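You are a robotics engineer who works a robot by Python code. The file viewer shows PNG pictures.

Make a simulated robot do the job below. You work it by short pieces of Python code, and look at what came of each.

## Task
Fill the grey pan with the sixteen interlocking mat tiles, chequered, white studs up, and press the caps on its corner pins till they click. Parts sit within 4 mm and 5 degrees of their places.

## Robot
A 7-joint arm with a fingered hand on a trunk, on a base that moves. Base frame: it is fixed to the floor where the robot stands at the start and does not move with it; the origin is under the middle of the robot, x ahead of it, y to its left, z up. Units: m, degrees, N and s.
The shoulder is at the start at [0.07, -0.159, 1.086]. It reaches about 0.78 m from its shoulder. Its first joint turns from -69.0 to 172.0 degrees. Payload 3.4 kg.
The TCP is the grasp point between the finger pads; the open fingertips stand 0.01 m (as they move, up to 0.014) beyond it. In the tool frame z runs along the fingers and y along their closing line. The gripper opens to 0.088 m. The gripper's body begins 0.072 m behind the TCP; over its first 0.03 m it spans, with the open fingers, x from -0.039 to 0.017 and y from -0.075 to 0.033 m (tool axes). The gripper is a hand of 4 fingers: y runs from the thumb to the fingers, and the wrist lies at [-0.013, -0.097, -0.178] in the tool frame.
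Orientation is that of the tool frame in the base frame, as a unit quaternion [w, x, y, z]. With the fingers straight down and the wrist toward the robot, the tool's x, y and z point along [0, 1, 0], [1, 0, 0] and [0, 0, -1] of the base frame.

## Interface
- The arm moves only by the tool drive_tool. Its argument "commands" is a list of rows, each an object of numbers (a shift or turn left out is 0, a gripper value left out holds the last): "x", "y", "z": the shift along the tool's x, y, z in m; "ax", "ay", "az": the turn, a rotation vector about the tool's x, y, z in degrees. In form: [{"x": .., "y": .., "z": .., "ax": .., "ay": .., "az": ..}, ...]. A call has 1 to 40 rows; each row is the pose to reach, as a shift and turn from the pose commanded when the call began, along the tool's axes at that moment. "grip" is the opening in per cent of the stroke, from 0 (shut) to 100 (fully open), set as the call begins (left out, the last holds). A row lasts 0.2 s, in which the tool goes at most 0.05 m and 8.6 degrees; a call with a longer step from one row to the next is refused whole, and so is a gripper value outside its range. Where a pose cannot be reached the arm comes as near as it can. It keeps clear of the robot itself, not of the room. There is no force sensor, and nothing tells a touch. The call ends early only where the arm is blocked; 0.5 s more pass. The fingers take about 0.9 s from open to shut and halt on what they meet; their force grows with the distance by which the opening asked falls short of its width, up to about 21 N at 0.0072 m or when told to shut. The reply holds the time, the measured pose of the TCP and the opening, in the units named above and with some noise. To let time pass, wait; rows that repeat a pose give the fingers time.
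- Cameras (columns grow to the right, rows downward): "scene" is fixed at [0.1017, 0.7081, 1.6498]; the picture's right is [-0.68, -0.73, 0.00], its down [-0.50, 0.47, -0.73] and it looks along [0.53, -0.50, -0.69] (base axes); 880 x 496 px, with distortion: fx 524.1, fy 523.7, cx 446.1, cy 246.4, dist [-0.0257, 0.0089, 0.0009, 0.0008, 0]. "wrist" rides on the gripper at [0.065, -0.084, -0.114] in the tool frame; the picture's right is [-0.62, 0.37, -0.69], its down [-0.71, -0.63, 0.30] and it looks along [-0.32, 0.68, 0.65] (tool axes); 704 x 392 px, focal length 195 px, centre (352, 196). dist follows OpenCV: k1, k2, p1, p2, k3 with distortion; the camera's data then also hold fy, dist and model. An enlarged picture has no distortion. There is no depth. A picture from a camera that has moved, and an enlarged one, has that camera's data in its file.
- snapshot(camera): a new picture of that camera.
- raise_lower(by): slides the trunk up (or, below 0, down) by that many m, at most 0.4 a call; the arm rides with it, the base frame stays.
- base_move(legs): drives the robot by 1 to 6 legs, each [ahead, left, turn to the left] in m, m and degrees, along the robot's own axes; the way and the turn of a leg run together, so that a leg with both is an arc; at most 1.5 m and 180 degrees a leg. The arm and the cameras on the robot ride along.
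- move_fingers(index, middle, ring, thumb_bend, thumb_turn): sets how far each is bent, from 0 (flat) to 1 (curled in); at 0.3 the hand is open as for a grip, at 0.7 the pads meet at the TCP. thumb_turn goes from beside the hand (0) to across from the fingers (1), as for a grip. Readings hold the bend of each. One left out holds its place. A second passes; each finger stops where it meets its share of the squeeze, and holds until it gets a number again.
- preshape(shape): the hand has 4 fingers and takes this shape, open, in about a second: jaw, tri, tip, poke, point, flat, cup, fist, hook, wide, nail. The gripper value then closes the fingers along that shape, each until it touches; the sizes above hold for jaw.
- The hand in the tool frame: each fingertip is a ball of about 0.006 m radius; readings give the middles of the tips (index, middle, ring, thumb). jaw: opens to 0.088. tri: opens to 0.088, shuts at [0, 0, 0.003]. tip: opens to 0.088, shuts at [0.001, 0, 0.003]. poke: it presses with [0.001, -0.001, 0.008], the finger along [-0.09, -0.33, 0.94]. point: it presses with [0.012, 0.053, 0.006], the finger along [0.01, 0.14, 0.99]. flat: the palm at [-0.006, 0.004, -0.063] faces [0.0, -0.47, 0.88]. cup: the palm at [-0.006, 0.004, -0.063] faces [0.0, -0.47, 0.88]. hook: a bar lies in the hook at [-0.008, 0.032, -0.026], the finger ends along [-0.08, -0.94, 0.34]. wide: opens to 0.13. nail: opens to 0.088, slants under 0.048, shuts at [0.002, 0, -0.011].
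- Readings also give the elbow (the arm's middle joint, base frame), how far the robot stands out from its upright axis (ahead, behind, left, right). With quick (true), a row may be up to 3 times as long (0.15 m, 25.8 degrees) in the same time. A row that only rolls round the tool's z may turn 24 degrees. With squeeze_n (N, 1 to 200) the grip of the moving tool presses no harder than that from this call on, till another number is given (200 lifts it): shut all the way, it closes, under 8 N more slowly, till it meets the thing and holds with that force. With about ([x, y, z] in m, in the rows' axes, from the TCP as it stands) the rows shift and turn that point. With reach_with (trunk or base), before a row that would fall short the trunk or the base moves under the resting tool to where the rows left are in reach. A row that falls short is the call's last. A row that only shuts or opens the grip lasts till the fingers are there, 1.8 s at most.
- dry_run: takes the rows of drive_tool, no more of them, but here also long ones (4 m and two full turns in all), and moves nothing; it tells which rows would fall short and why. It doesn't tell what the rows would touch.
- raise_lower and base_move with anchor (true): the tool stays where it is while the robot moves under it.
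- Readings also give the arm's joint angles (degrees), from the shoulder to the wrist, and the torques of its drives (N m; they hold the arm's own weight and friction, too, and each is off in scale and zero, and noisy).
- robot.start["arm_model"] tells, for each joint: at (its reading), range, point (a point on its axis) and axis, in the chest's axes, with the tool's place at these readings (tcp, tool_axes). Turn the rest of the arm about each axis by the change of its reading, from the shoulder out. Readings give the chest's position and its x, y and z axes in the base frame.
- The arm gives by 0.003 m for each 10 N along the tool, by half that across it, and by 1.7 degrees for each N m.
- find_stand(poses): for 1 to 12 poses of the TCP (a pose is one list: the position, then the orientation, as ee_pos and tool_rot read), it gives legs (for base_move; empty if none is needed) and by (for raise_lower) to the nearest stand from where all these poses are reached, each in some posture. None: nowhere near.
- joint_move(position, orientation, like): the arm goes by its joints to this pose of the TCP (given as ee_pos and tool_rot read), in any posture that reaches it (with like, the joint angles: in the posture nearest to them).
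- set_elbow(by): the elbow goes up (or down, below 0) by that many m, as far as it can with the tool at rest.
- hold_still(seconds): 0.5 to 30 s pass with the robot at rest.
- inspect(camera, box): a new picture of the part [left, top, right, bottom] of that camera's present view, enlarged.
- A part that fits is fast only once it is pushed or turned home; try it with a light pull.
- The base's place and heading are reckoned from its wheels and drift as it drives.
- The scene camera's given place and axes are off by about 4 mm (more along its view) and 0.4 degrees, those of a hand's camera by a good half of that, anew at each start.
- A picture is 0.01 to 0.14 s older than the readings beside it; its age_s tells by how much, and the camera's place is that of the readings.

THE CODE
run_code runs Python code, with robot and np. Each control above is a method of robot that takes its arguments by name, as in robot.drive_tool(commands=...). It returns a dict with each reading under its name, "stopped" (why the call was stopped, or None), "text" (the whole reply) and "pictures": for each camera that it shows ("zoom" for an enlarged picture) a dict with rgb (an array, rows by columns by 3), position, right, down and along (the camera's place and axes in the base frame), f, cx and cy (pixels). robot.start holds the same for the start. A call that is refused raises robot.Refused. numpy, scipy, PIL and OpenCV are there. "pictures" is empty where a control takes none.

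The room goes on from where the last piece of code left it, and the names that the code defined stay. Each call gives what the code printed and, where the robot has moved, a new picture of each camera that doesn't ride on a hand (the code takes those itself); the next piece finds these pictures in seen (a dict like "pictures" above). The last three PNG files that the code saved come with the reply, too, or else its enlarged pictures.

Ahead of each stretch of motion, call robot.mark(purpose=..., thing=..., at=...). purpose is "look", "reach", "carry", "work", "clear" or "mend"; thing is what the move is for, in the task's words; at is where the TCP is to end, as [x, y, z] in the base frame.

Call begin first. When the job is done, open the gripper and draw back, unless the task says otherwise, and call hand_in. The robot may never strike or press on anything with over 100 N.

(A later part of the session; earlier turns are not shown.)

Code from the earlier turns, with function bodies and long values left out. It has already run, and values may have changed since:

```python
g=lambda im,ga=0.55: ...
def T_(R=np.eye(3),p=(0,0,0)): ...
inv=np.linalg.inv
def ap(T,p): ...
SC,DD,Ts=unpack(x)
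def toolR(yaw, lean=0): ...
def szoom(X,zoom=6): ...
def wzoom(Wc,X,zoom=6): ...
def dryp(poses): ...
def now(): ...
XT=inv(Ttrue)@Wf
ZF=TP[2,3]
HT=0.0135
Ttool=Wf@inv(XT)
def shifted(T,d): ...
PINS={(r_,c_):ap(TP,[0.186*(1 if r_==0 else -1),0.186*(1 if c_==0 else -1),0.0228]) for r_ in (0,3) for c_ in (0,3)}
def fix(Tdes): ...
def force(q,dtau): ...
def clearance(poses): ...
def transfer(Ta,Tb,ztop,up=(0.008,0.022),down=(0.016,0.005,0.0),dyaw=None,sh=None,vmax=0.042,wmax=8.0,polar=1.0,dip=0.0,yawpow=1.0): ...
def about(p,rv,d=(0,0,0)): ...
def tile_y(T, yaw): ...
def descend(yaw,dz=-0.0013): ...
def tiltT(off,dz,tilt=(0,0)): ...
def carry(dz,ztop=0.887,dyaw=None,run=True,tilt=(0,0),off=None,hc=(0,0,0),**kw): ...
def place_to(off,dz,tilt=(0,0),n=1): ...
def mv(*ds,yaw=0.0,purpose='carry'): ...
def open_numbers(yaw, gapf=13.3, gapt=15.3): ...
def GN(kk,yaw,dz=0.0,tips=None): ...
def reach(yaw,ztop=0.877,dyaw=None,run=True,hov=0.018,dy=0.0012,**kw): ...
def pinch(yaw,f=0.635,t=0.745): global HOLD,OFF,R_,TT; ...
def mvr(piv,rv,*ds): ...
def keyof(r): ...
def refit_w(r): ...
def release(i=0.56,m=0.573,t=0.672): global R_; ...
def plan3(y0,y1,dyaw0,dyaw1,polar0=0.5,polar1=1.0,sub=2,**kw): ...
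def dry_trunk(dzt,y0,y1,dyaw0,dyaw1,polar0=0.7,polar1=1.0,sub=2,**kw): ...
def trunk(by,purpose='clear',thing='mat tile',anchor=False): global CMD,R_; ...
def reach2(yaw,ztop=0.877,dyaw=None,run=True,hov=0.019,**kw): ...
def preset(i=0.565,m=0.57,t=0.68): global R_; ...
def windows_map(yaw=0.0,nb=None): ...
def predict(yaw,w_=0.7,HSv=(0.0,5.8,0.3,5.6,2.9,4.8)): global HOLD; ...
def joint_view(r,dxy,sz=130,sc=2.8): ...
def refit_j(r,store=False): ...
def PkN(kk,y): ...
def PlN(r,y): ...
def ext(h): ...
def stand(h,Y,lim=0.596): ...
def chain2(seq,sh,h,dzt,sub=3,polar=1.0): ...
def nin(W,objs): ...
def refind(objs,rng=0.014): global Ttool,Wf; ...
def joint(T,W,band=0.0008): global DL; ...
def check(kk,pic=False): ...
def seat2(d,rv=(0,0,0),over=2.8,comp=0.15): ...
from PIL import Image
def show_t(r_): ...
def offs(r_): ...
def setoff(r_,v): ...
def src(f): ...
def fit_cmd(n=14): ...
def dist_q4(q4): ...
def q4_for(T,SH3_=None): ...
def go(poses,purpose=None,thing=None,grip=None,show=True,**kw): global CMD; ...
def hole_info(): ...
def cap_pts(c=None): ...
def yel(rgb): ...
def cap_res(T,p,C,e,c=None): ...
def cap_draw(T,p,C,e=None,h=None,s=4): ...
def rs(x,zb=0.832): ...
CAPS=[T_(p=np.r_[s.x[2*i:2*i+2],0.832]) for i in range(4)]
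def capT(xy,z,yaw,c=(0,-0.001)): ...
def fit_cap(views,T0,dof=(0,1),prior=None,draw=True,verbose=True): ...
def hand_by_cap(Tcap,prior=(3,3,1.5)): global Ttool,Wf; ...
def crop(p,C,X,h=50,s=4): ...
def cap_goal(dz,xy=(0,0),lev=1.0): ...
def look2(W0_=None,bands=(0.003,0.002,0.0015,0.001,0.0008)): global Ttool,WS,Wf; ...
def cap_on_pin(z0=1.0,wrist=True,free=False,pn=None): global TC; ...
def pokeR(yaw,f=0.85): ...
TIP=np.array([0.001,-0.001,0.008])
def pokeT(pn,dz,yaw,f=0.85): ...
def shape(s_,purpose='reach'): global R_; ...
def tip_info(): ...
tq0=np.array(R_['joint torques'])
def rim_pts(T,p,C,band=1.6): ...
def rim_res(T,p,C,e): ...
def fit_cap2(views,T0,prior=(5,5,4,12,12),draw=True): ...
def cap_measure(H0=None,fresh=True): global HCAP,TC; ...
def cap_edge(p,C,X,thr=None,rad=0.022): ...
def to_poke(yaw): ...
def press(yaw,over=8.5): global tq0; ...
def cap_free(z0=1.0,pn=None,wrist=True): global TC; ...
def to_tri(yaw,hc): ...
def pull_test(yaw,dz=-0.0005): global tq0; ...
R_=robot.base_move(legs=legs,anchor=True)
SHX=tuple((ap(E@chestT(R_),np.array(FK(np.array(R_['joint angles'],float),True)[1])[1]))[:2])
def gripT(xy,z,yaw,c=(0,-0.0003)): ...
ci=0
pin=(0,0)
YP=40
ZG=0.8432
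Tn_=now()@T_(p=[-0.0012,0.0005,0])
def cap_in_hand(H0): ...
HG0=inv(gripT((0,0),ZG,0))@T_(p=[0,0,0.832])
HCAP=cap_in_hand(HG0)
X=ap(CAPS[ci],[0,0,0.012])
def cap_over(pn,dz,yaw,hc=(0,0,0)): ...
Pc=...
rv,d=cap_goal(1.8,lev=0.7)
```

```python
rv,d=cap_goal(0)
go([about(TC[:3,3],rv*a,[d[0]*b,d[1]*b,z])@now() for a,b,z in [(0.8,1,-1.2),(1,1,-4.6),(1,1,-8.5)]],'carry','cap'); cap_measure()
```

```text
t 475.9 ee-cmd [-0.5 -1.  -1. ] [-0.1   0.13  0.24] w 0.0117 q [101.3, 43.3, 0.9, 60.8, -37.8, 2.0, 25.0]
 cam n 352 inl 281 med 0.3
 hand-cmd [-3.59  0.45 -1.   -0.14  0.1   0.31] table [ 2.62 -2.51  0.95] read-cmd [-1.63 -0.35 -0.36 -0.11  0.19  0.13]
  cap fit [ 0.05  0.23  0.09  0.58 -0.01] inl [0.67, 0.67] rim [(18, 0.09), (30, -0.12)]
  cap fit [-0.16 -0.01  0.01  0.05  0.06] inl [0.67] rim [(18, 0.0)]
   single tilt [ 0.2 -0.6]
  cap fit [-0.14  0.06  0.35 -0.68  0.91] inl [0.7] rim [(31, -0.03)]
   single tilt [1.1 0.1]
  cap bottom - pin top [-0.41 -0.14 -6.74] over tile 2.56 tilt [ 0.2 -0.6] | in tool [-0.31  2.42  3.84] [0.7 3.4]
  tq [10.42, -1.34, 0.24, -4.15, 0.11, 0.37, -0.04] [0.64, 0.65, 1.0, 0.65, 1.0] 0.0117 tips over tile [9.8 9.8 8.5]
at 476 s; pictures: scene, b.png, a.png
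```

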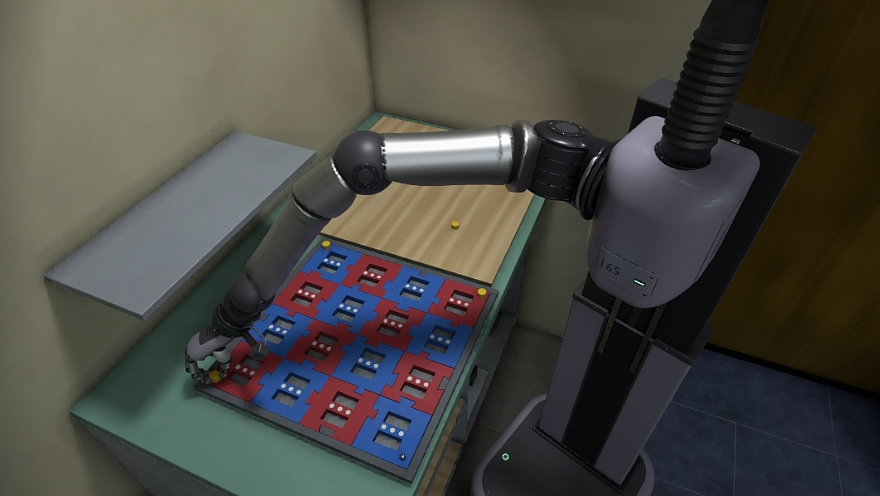

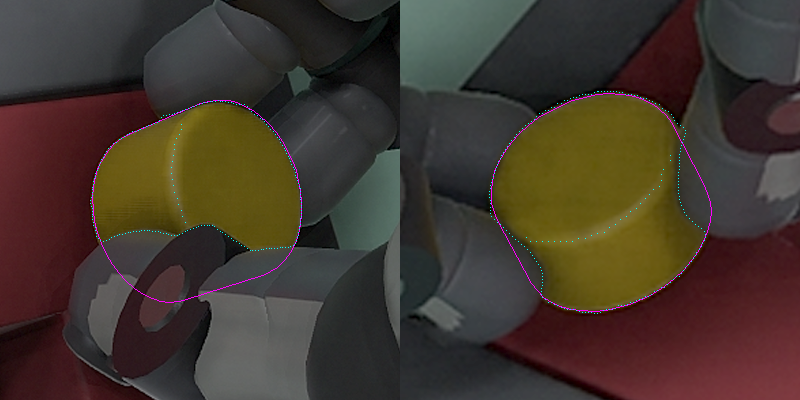

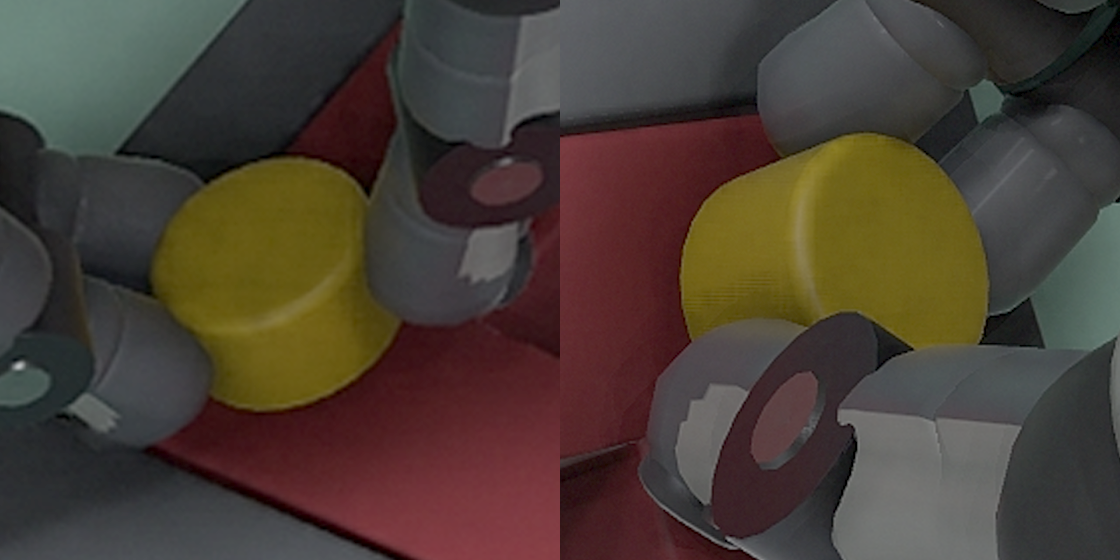

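```python
def pokeT(pn,dz,yaw,f=0.85):
    Rm=pokeR(yaw,f); return T_(Rm,np.r_[PINS[pn][:2],ZF+HT+0.012+dz]-Rm@TIP-0.003*toolR(yaw)[:,1])
def press(yaw,over=8.5):
    global tq0
    tq0=np.array(R_['joint torques']); fw=toolR(yaw)[:,1]
    top=np.r_[PINS[pin][:2],ZF+HT+0.012]-0.003*fw; d=(top-ap(Ttool,TIP+[0.0005,0,0]))*1000; print(d.round(1))
    rows=[np.r_[d[:2]*0.8,d[2]*0.35],np.r_[d[:2],d[2]+3.0],np.r_[d[:2],d[2]-1.0]+fw*0.1,np.r_[d[:2],d[2]-over*0.6]+fw*0.4,np.r_[d[:2],d[2]-over]+fw*0.6]
    go([shifted(now(),r_*1e-3) for r_ in rows],'work','cap')
    look2(); tip_info(); cap_free(z0=0.3)
    print(R_['joint torques'],force(R_['joint angles'],np.array(R_['joint torques'])-tq0))
to_poke(YP)
```

```text
every row is in reach [58, 59, 60, 65, 69, 70] 0.05
t 479.1 ee-cmd [-0.7 -0.4 -1.6] [-0.2   0.01  0.31] w 0.031 q [106.0, 36.8, -14.5, 73.3, -27.2, 26.2, 27.4]
poke [0.7, 0.9, 0.91, 1.0, 0.94] 0.0 [[1.6, 3.0, 3.2], [-8.5, -3.4, -35.0], [-21.5, -6.2, -40.9], [9.6, 1.4, -33.3]]
 cam n 351 inl 279 med 0.25
 hand-cmd table [ 2.92 -3.33  0.27] [-0.15  0.06  0.36]
  tips - cap top [[-0.2, -1.0, 18.1], [-4.7, -21.7, 52.0], [0.6, -34.6, 55.9], [-12.6, -4.7, 53.2]] TIP [-2.  -2.7 12.3] [0.7, 0.9, 0.91, 1.0, 0.94]
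  single view gap 1.6
  single view gap 2.15
  cap fit [-0.28 -0.28  0.54] inl [0.98, 0.78]
  cap-pin [-0.28 -0.28] over tile 1.94 tilt [0. 0.]
at 481 s; pictures: scene, b.png, a.png
```

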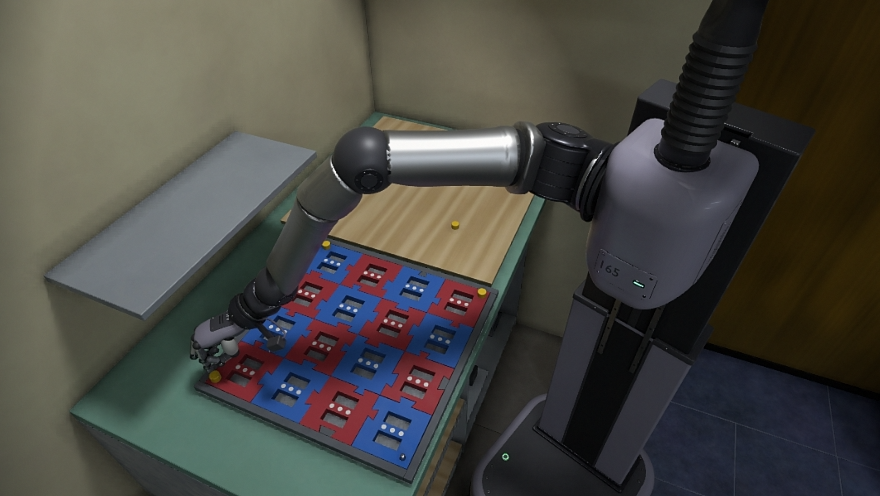

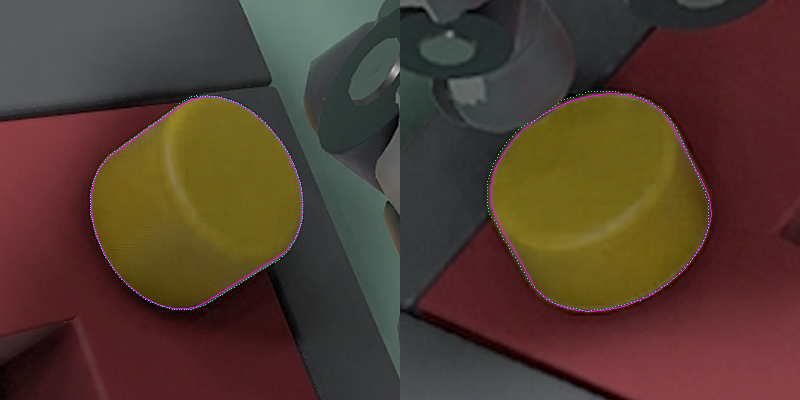

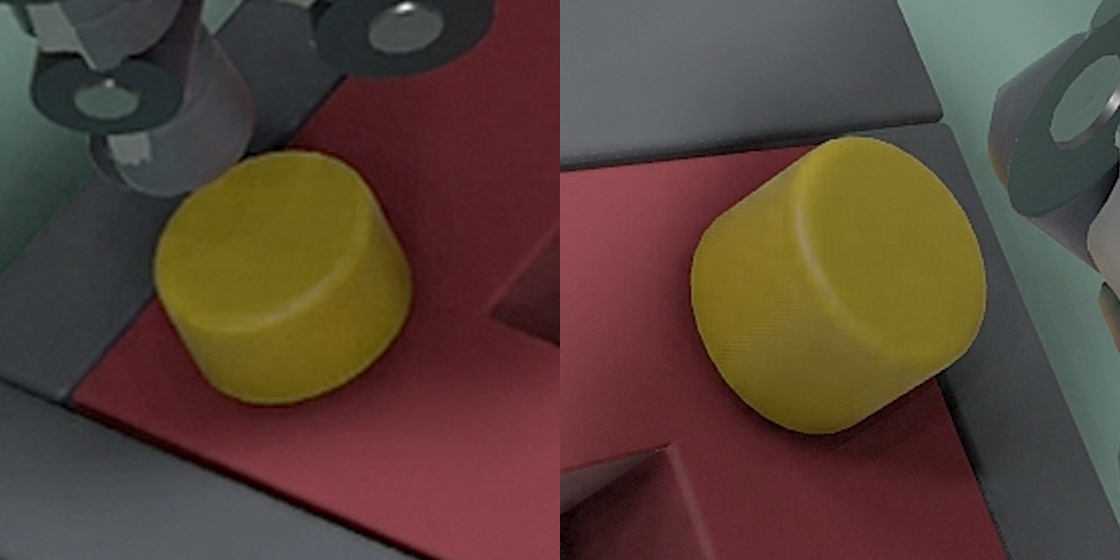

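```python
press(YP,over=9.0)
```

```text
[  0.    0.4 -12.4]
t 482.3 ee-cmd [ 0.8  2.8 -8.9] [-0.86  0.19  0.2 ] w 0.0 q [101.6, 36.9, -12.4, 69.7, -26.6, 26.7, 27.9]
 cam n 332 inl 273 med 0.23
 hand-cmd table [ 2.24 -1.47  9.04] [-0.85  0.21  0.34]
  tips - cap top [[-2.7, 0.5, 4.7], [-6.1, -19.5, 43.9], [-0.6, -33.5, 48.3], [-14.6, -8.4, 41.6]] TIP [-2.1  0.  -0.2] [0.71, 0.93, 0.95, 1.0, 1.0]
  cap fit [-0.03  0.1   0.11 -1.21  0.26] inl [0.66, 0.66] rim [(29, 0.05), (31, -0.09)]
  cap-pin [-0.06 -0.03] over tile 0.41 tilt [0.3 1.2]
[3.67, -1.03, -0.72, 0.5, -0.29, -1.19, -0.14] (array([  1.1,   3.1, -14.7]), array([-0.49,  0.7 ,  0.2 ,  0.07, -0.13,  0.18,  0.03]))
at 482 s; pictures: scene, b.png, a.png
```

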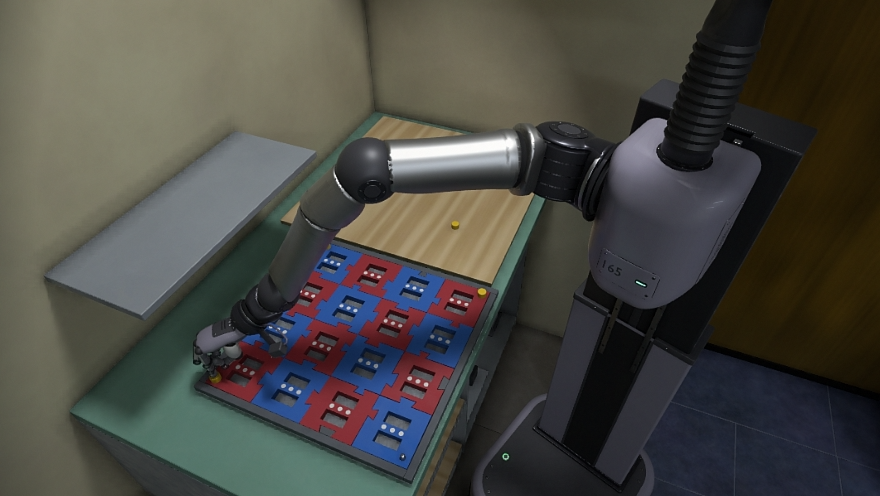

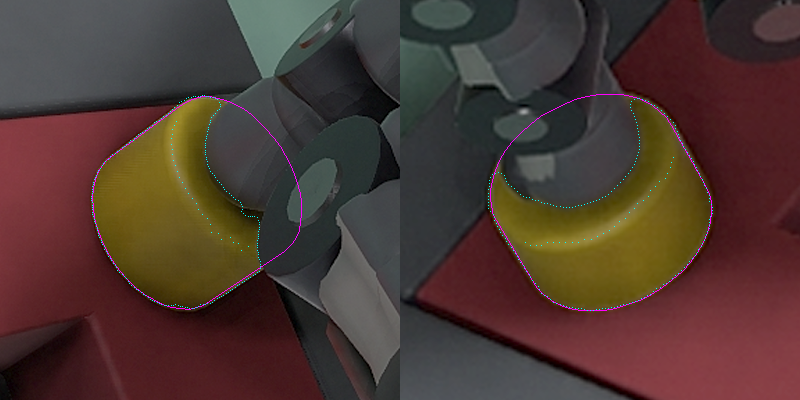

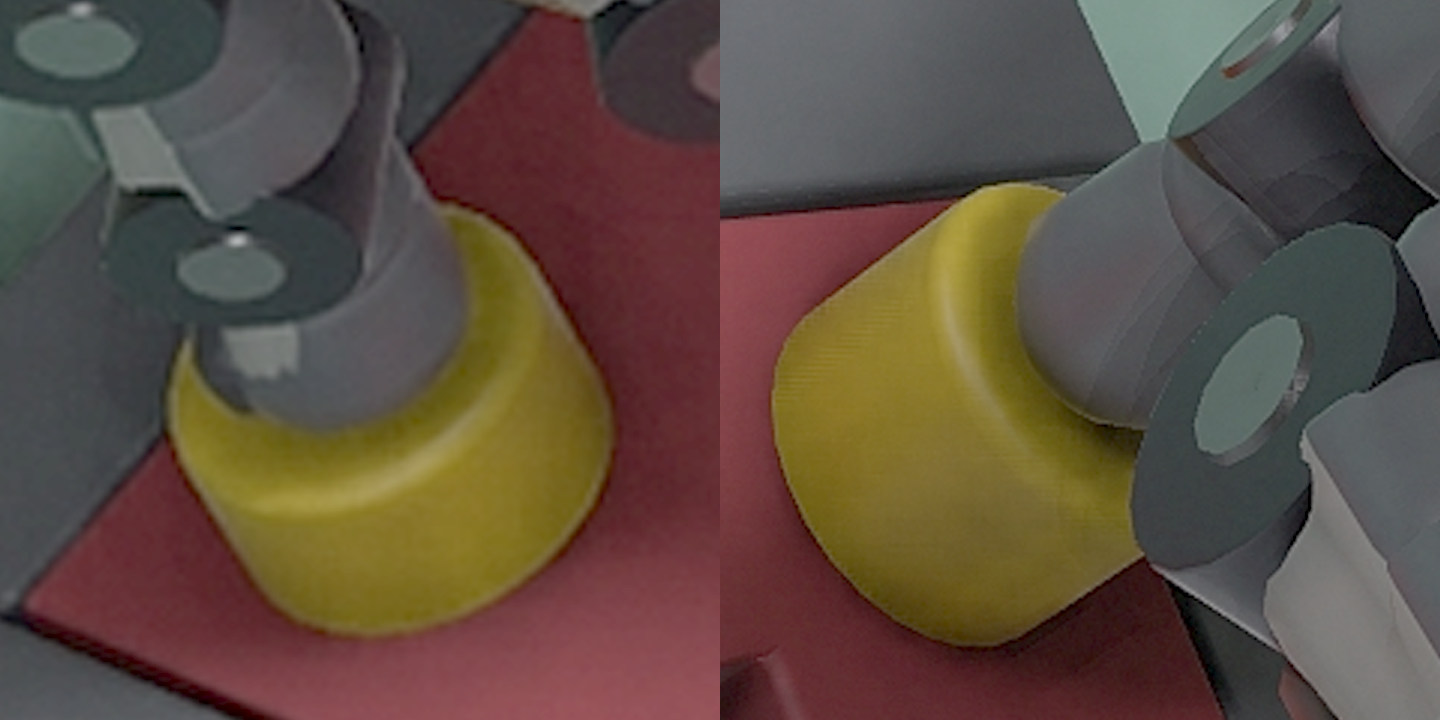

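```python
to_tri(YP,(2.7,-2.6,0.0))
```

```text
every row is in reach [66, 67, 63, 57, 53] 0.036
t 484.5 ee-cmd [-1.  -0.2  1.2] [-0.55 -0.34  0.17] w 0.0 q [104.2, 44.4, 2.9, 59.5, -41.8, -5.9, 25.4]
tri [0.33, 0.34, 0.95, 0.33, 0.98] 0.081 [[5.8, 44.7, 3.7], [-7.9, 44.1, 3.9], [-21.4, -5.9, -46.4], [-0.3, -48.1, 2.4]]
 cam n 375 inl 290 med 0.25
 hand-cmd table [ 2.35 -2.5  -0.82] [-0.66 -0.31  0.39]
  cap fit [-0.01  0.12  0.39 -0.59  0.34] inl [0.97, 0.83] rim [(29, 0.05), (31, -0.05)]
  cap-pin [-0.05  0.06] over tile 0.59 tilt [0.3 0.6]
  tips - cap top [[30.8, 33.4, 12.5], [39.1, 22.5, 12.3], [8.6, -20.0, 62.1], [-36.8, -30.5, 12.7]] TIP [-1.3  0.6  7.7] [0.33, 0.34, 0.95, 0.33, 0.98]
at 485 s; pictures: scene, b.png, a.png
```

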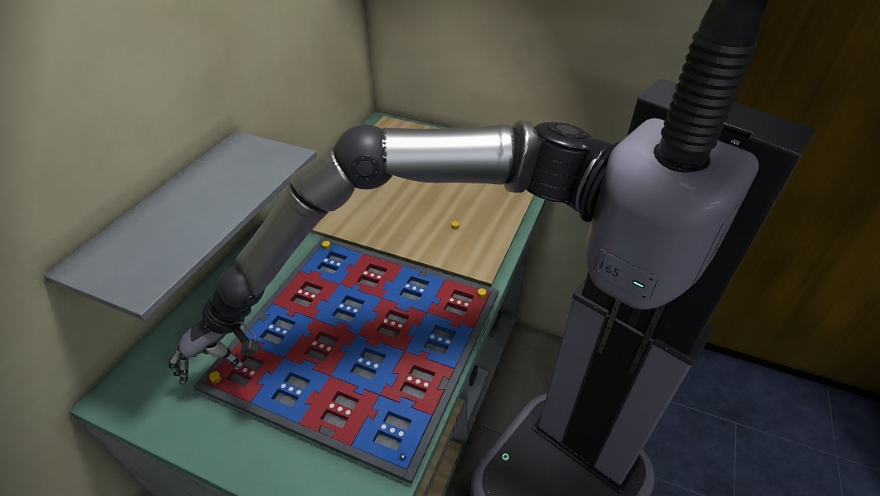

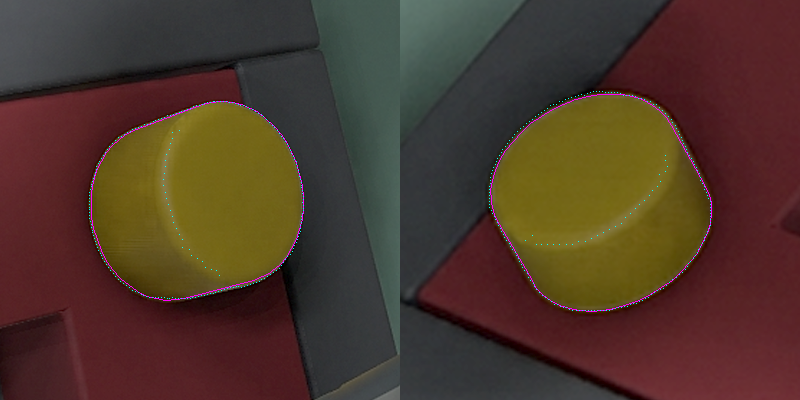

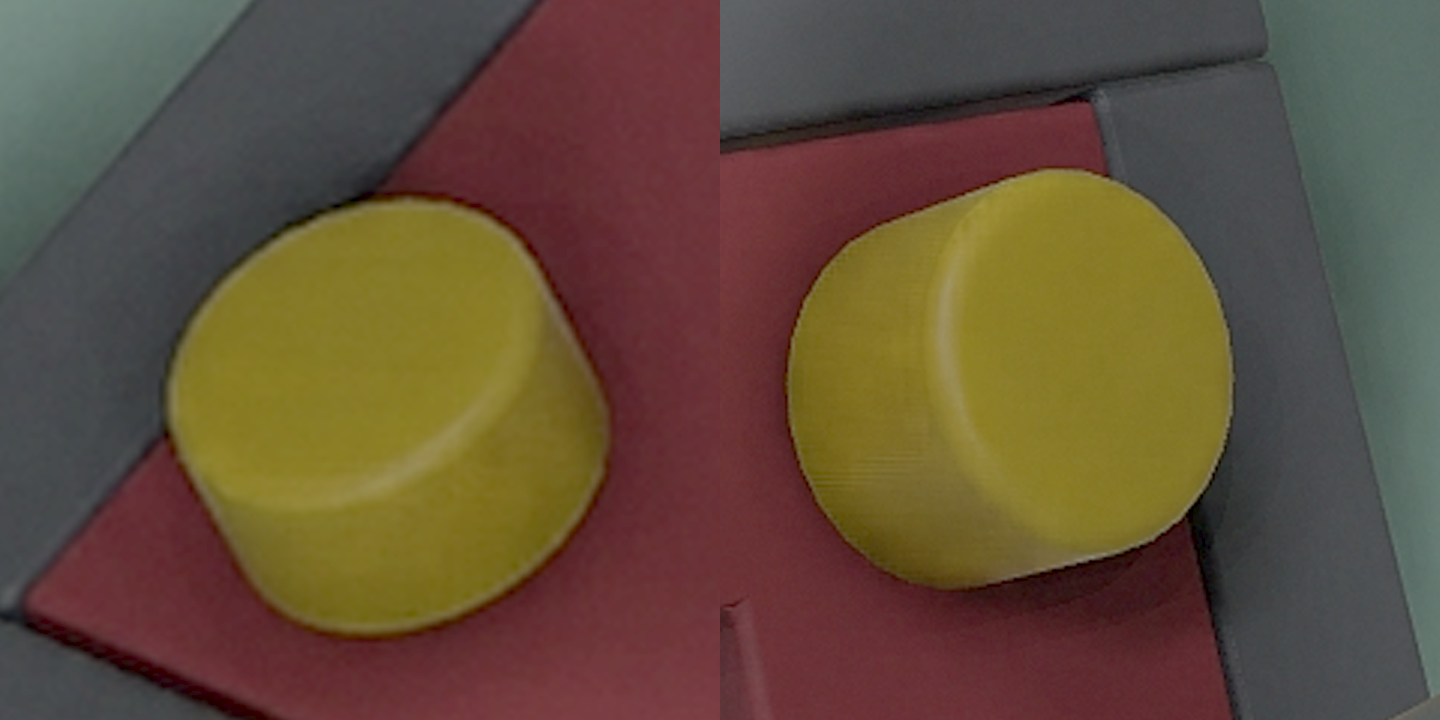

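```python
pull_test(YP,dz=-0.0012)
```

```text
t 488.5 ee-cmd [ 0.5 -1.6  0.6] [-0.41 -0.25  0.31] w 0.0139 q [98.9, 45.9, 9.2, 55.4, -42.0, -7.7, 22.6]
 cam n 340 inl 274 med 0.27
 hand-cmd table [ 2.14 -2.42 -0.58] [-0.48 -0.37  0.46]
  tips - cap top [[3.4, 11.5, -5.0], [12.2, 1.7, -4.8], [9.4, -18.8, 51.1], [-11.4, -9.2, -3.7]] TIP [-1.4  0.4 -9.5] [0.67, 0.66, 1.0, 0.62, 1.0]
  single view gap 0.48
  single view gap 0.85
  cap fit [-0.1   0.28  0.49] inl [0.71, 0.61]
  cap-pin [-0.1   0.28] over tile 0.69 tilt [0. 0.]
t 489.3 ee-cmd [-0.7  0.4  2.4] [-0.3  -0.27  0.31] w 0.0137 q [99.7, 45.9, 8.4, 56.0, -42.0, -7.6, 22.7]
 cam n 342 inl 275 med 0.27
 hand-cmd table [ 2.15 -2.57 -2.7 ] [-0.4  -0.36  0.45]
  tips - cap top [[3.4, 11.4, -3.4], [13.0, 1.9, -3.2], [9.5, -18.9, 52.7], [-11.4, -9.4, -2.1]] TIP [-1.4  0.3 -7.9] [0.67, 0.66, 1.0, 0.63, 1.0]
  single view gap 0.49
  single view gap 0.8
  cap fit [-0.21  0.26  0.61] inl [0.71, 0.63]
  cap-pin [-0.21  0.26] over tile 0.81 tilt [0. 0.]
[13.3, -2.23, 1.0, -5.57, 0.12, 1.06, 0.08] (array([0.7, 1.5, 5. ]), array([ 0.04, -0.11,  0.06,  0.04, -0.12,  0.  , -0.  ]))
at 489 s; pictures: scene, b.png, a.png, c.png
```

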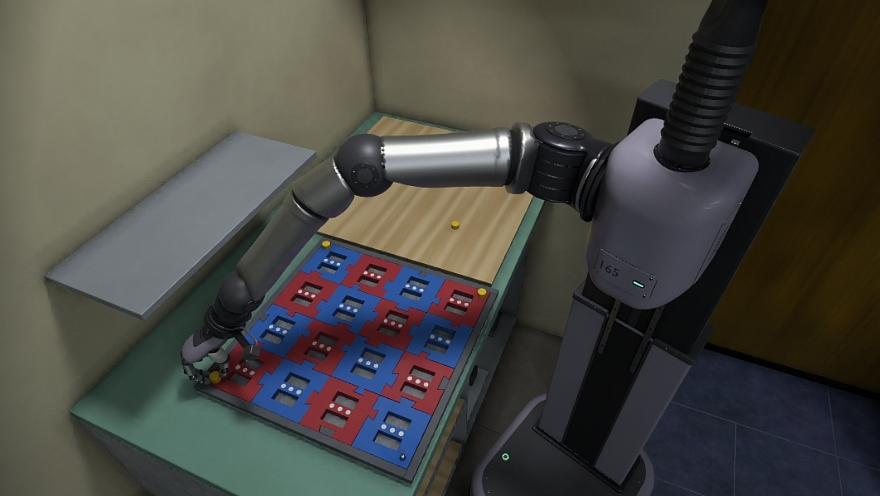

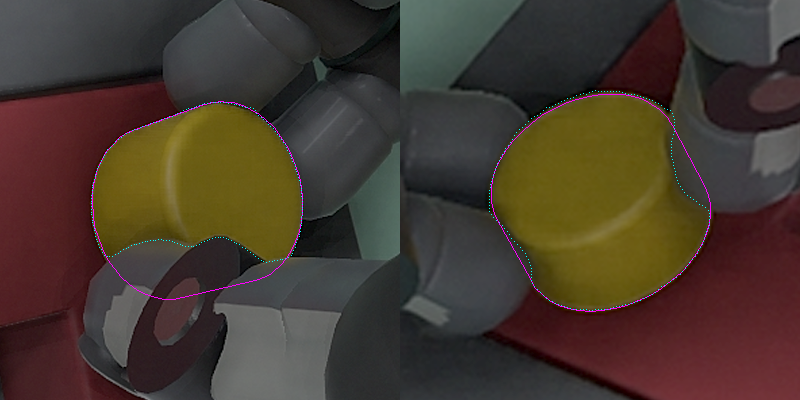

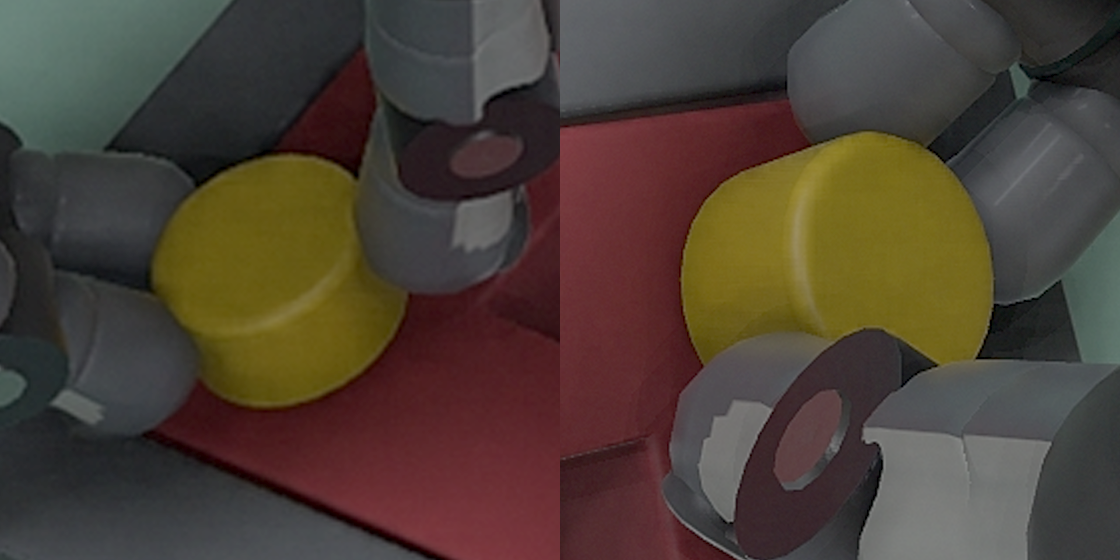

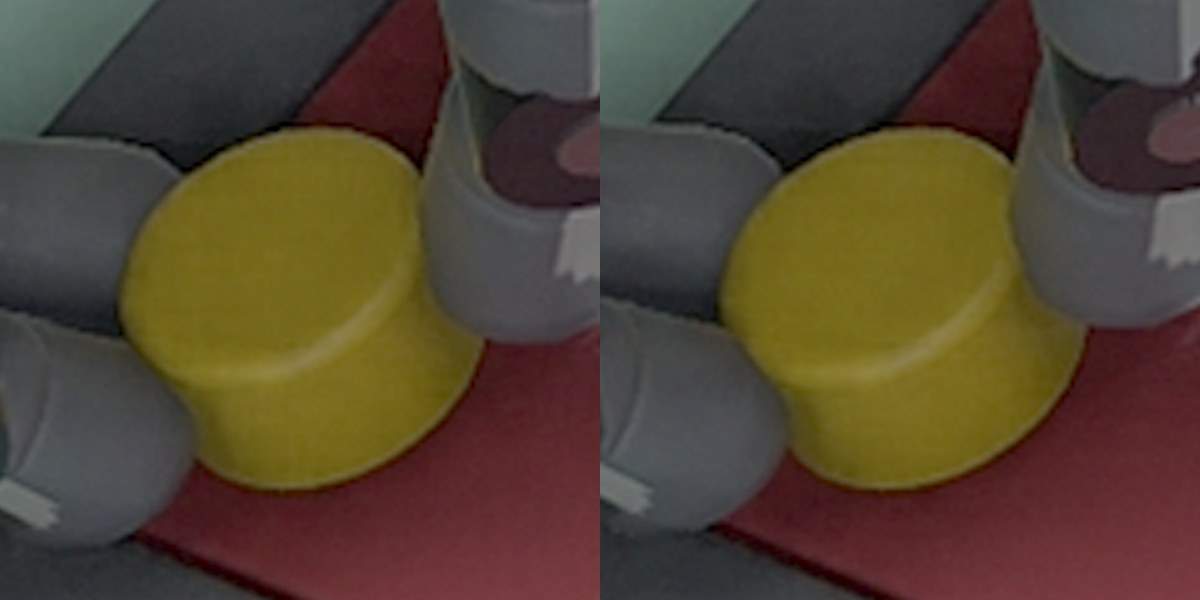

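```python
ci=2; pin=(3,0); YW=10; YP=30
Pr=transfer(now(),shifted(gripT(CAPS[ci][:2,3],ZG+0.027,YW),[-0.003,0.001,0.0005]),0.880,up=(0.002,0.012,0.022),down=(0.005,0.0015,0),polar=0.25,sh=SHX)
Pc=transfer(gripT(CAPS[ci][:2,3],ZG,YW),gripT(PINS[pin][:2],0.863,YP),0.876,up=(0.008,0.02),down=(0.006,0.002,0),polar=0.9,sh=SHX)
d=dryp(Pr); print(len(Pr),d,clearance(Pr),[int(q4_for(p)) for p in Pr])
d2=dryp(Pr[::2]+[gripT(CAPS[ci][:2,3],ZG,YW)]+Pc[::2]+[gripT(PINS[pin][:2],0.848,YP),pokeT(pin,0.013,YP),pokeT(pin,-0.01,YP)]); print(len(Pc),d2,clearance(Pc),[int(q4_for(p)) for p in Pc])
assert d.startswith('every') and d2.startswith('every') and max(q4_for(p) for p in Pr+Pc)<135
go(Pr,'reach','cap',grip=34,squeeze_n=200)
THR=0.62; hand_by_cap(CAPS[ci],prior=(6,6,2))
```

```text
22 every row is in reach 0.028051406619731788 [53, 55, 57, 63, 72, 81, 89, 96, 102, 108, 112, 116, 119, 121, 123, 123, 122, 121, 119, 118, 117, 117]
23 every row is in reach 0.137957327793515 [114, 116, 116, 118, 119, 121, 122, 123, 123, 124, 125, 125, 126, 126, 126, 126, 126, 125, 125, 124, 124, 124, 123]
t 494.3 ee-cmd [ 0.9 -0.2  0.8] [ 0.07 -0.22  0.02] w 0.0301 q [128.4, 78.9, -86.4, 120.4, -52.2, 85.8, 29.6]
  cap fit [-3.12  0.31  0.49] inl [0.78]
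  hand-cmd table [ 3.54 -0.8  -2.68] cap centre in tool [-1.4 -2.2 29.9]
at 494 s; pictures: scene, b.png, a.png
```

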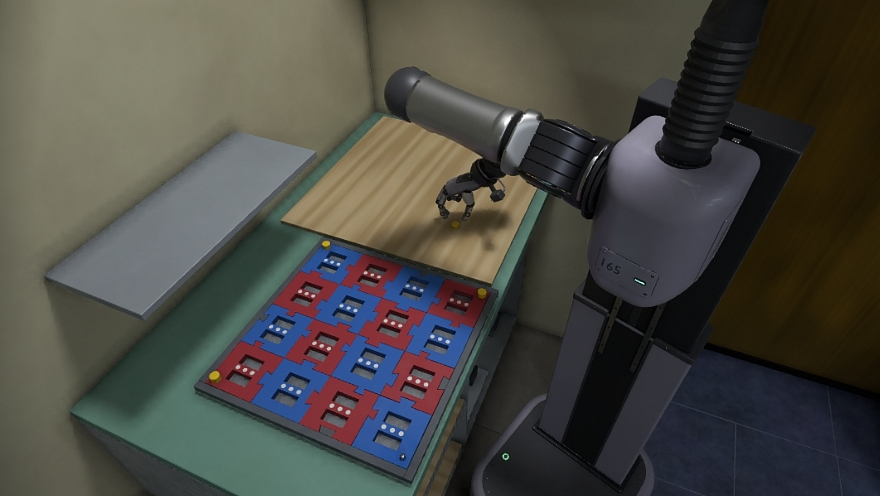

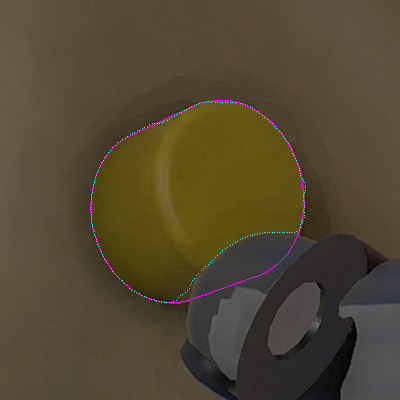

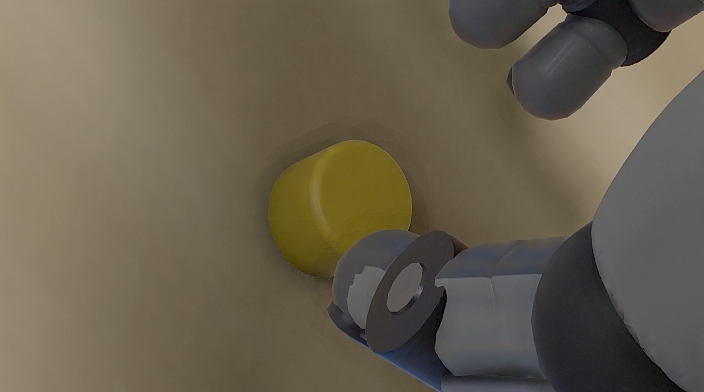

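```python
Tf=fix(gripT(CAPS[ci][:2,3],ZG,YW))
go([shifted(Tf,[0,0,z]) for z in (0.017,0.006,0.0)],'reach','cap')
print(R_['bend'],(np.array(R_['fingertips'])*1000).round(1).tolist())
hand_by_cap(CAPS[ci],prior=(6,6,2))
X=ap(CAPS[ci],[0,0,0.012]); Image.fromarray(g(crop(szoom(X,6),SC,X,h=100,s=3),0.6)).save('c.png')
```

```text
t 495.3 ee-cmd [1.2 0.3 0.5] [0.14 0.03 0.09] w 0.0301 q [129.6, 82.8, -84.2, 116.7, -51.2, 83.6, 27.9]
[0.56, 0.57, 0.95, 0.57, 1.0] [[7.3, 20.6, 3.6], [-7.2, 19.4, 2.8], [-21.3, -5.9, -47.5], [0.3, -22.0, 3.1]]
  cap fit [-3.69  1.05 -0.39] inl [0.86]
  hand-cmd table [ 3.13 -1.4  -1.57] cap centre in tool [0.2 0.  6.3]
at 495 s; pictures: scene, b.png, a.png, c.png
```

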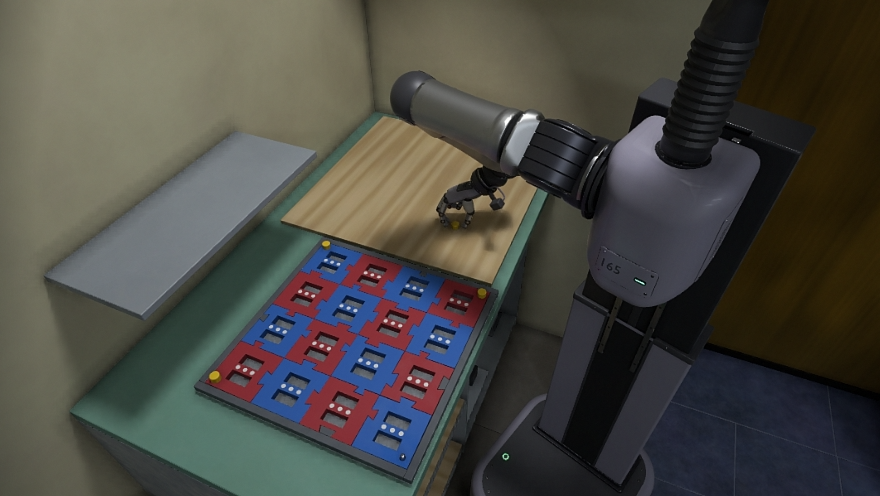

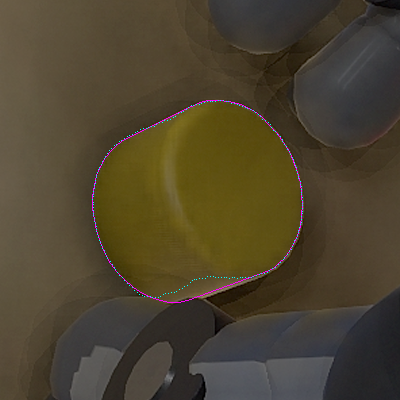

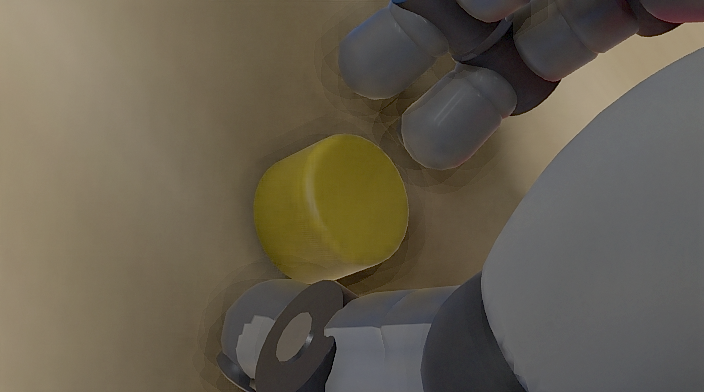

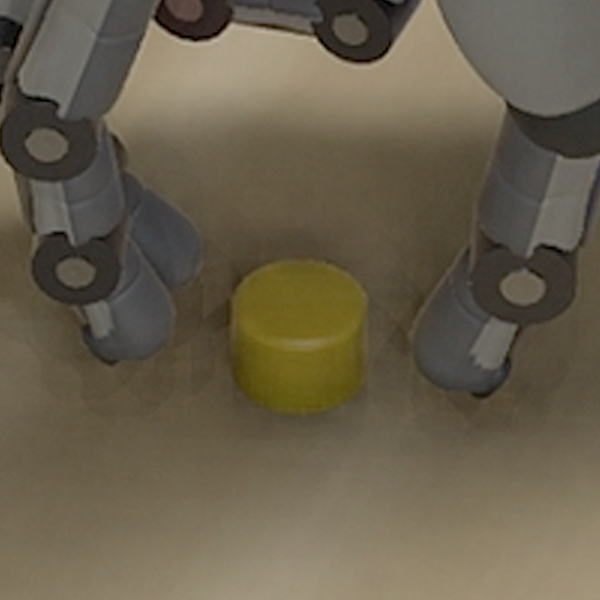

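```python
Tn_=shifted(now(),[0,0,-0.0012])
go([Tn_]*3,'reach','cap',grip=10,squeeze_n=4)
print(R_['bend'],(np.array(R_['fingertips'])*1000).round(1).tolist())
HCAP=cap_in_hand(HG0)
X=ap(CAPS[ci],[0,0,0.012]); Image.fromarray(g(crop(szoom(X,6),SC,X,h=100,s=3),0.6)).save('c.png')
```

```text
t 496.4 ee-cmd [-0.2  0.5  1.6] [ 0.19 -0.12 -0.06] w 0.0179 q [129.6, 83.2, -84.1, 116.2, -51.2, 83.3, 27.8]
[0.64, 0.65, 0.98, 0.62, 1.0] [[7.5, 12.7, 3.4], [-7.0, 12.8, 1.4], [-20.7, -6.3, -49.2], [1.1, -13.4, 2.0]]
  cap fit [ 0.98  1.75 -1.67  1.81  1.25] inl [0.72] rim [(23, 0.0)]
  cap centre in tool [0.86 1.33 3.52] axis [1.7 4.8]
at 496 s; pictures: scene, b.png, a.png, c.png
```

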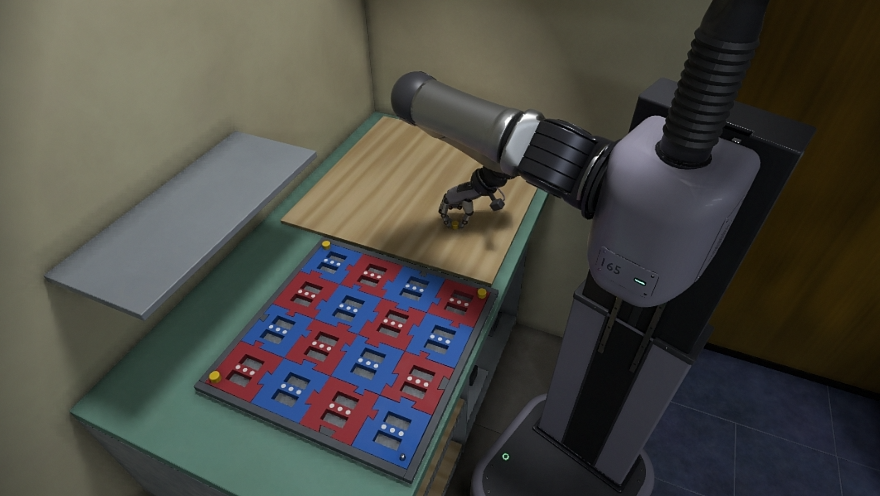

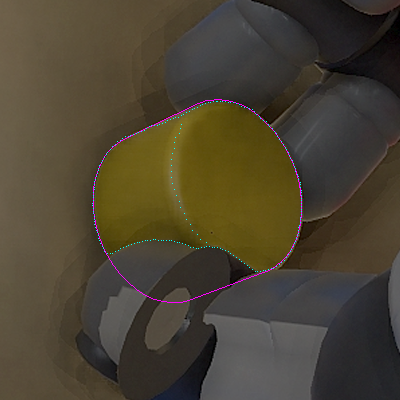

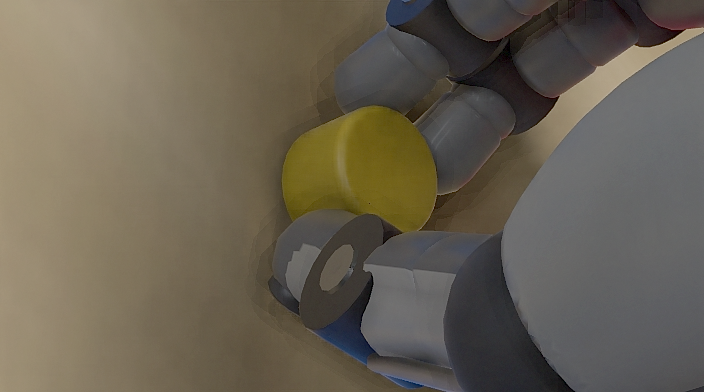

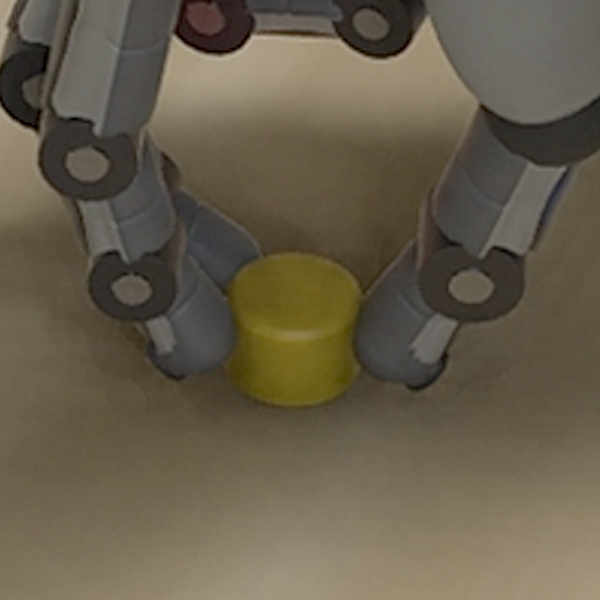

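```python
Pc=transfer(now(),cap_over(pin,0.005,YP,(2.5,-1.0,-1.2)),0.876,up=(0.0005,0.008,0.02),down=(0.006,0.002,0),polar=0.9,sh=SHX)
d=dryp(Pc); print(len(Pc),d,clearance(Pc),[int(q4_for(p)) for p in Pc]); assert d.startswith('every')
go(Pc,'carry','cap')
THR=0.42; cap_measure()
```

```text
24 every row is in reach 0.13951966848020314 [113, 114, 116, 117, 118, 119, 120, 121, 122, 123, 124, 124, 125, 125, 125, 125, 125, 125, 125, 124, 124, 123, 123, 122]
t 501.9 ee-cmd [-0.3 -0.2  2.2] [ 0.1  -0.08 -0.03] w 0.016 q [117.8, -3.8, 9.2, 121.4, 48.0, 46.3, 2.0]
 cam n 747 inl 682 med 0.18
 hand-cmd [-3.35  1.76  2.93  0.08 -0.06  0.04] table [ 3.26 -1.81 -3.  ] read-cmd [-0.52  0.52  3.15  0.11 -0.   -0.11]
  cap fit [ 1.08  0.09  0.05  1.76 -3.91] inl [0.71, 0.7] rim [(20, 0.15), (16, -0.29)]
  cap fit [-0.18  0.09  0.07 -1.5   0.7 ] inl [0.73] rim [(20, 0.0)]
   single tilt [-1.  -0.3]
  cap fit [ 0.13 -0.07  0.09  1.35 -0.92] inl [0.81] rim [(24, -0.01)]
   single tilt [-2.6 -3.2]
  cap bottom - pin top [ 2.24 -0.55  3.24] over tile 12.54 tilt [-1.7 -1.8] | in tool [0.41 2.31 3.5 ] [2.2 0.5]
  tq [10.04, 0.79, -0.41, -0.94, 0.05, 0.57, 0.04] [0.65, 0.66, 0.99, 0.63, 1.0] 0.016 tips over tile [20.2 20.  19.4]
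at 502 s; pictures: scene, b.png, a.png
```

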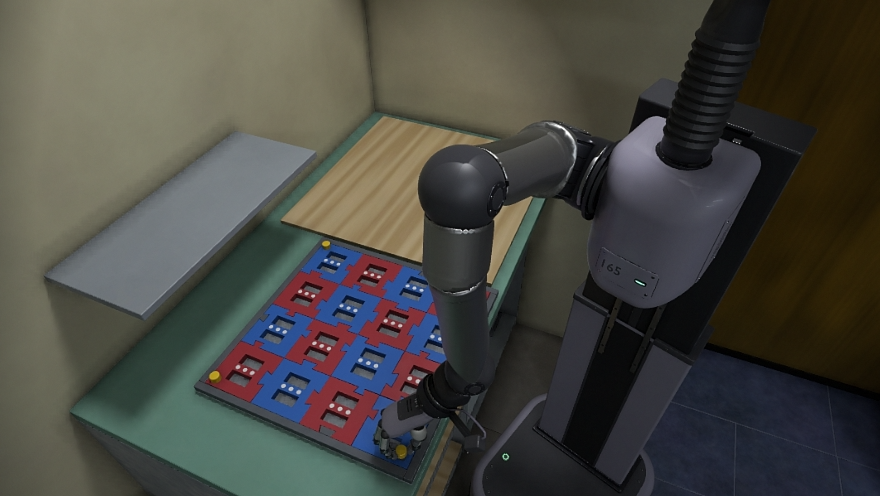

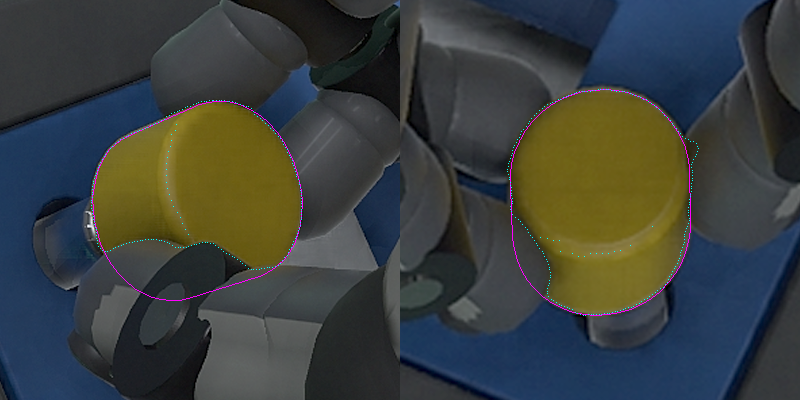

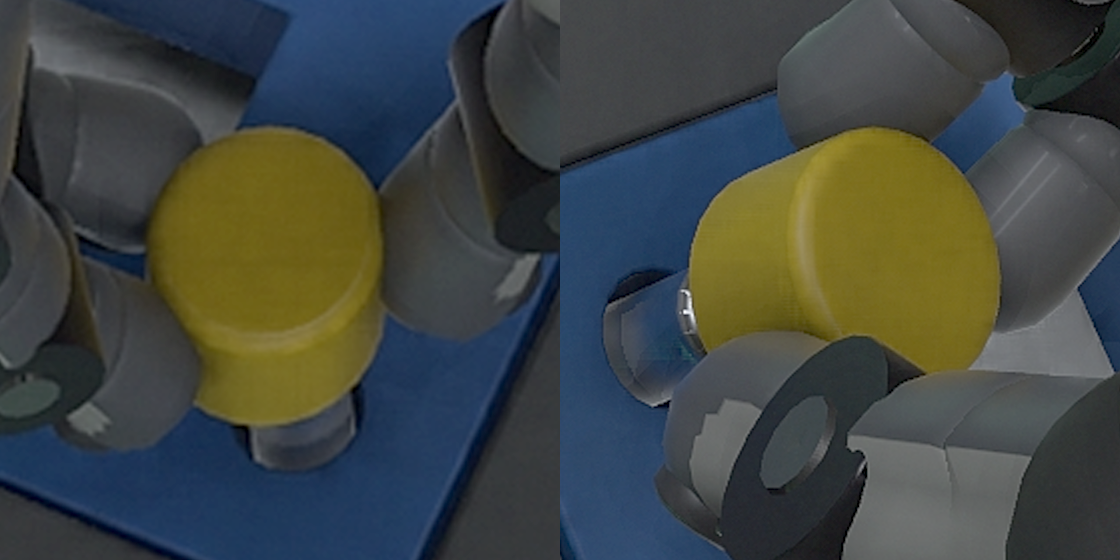

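```python
rv,d=cap_goal(1.5,lev=0.8)
go([about(TC[:3,3],rv*a,[d[0]*b,d[1]*b,d[2]*c])@now() for a,b,c in [(0.7,0.8,0.5),(1,1,1)]],'carry','cap'); cap_measure()
```

```text
t 502.6 ee-cmd [-0.8 -0.8 -1.1] [-0.31  0.27 -0.07] w 0.0146 q [118.5, -3.5, 9.3, 121.1, 49.2, 44.2, 0.4]
 cam n 736 inl 702 med 0.19
 hand-cmd [-3.47  1.62  0.53 -0.34  0.2   0.04] table [ 3.13 -2.17 -0.64] read-cmd [-1.76 -0.01  0.53 -0.27  0.24 -0.08]
  cap fit [-0.06 -0.29 -0.22 -1.53  0.7 ] inl [0.73, 0.78] rim [(20, 0.12), (21, -0.18)]
  cap fit [-0.29  0.06  0.23 -1.68  0.63] inl [0.74] rim [(21, -0.01)]
   single tilt [0.8 2.4]
  cap fit [ 0.06 -0.03  0.04  1.18 -0.68] inl [0.8] rim [(22, -0.04)]
   single tilt [-0.5 -0.5]
  cap bottom - pin top [-0.15 -0.66  3.69] over tile 12.99 tilt [0.1 0.7] | in tool [0.18 2.11 3.7 ] [3.1 1.9]
  tq [10.92, 0.72, -0.13, -0.91, 0.15, 0.46, -0.02] [0.65, 0.66, 0.99, 0.63, 1.0] 0.0146 tips over tile [20.5 20.8 20.2]
at 503 s; pictures: scene, b.png, a.png
```

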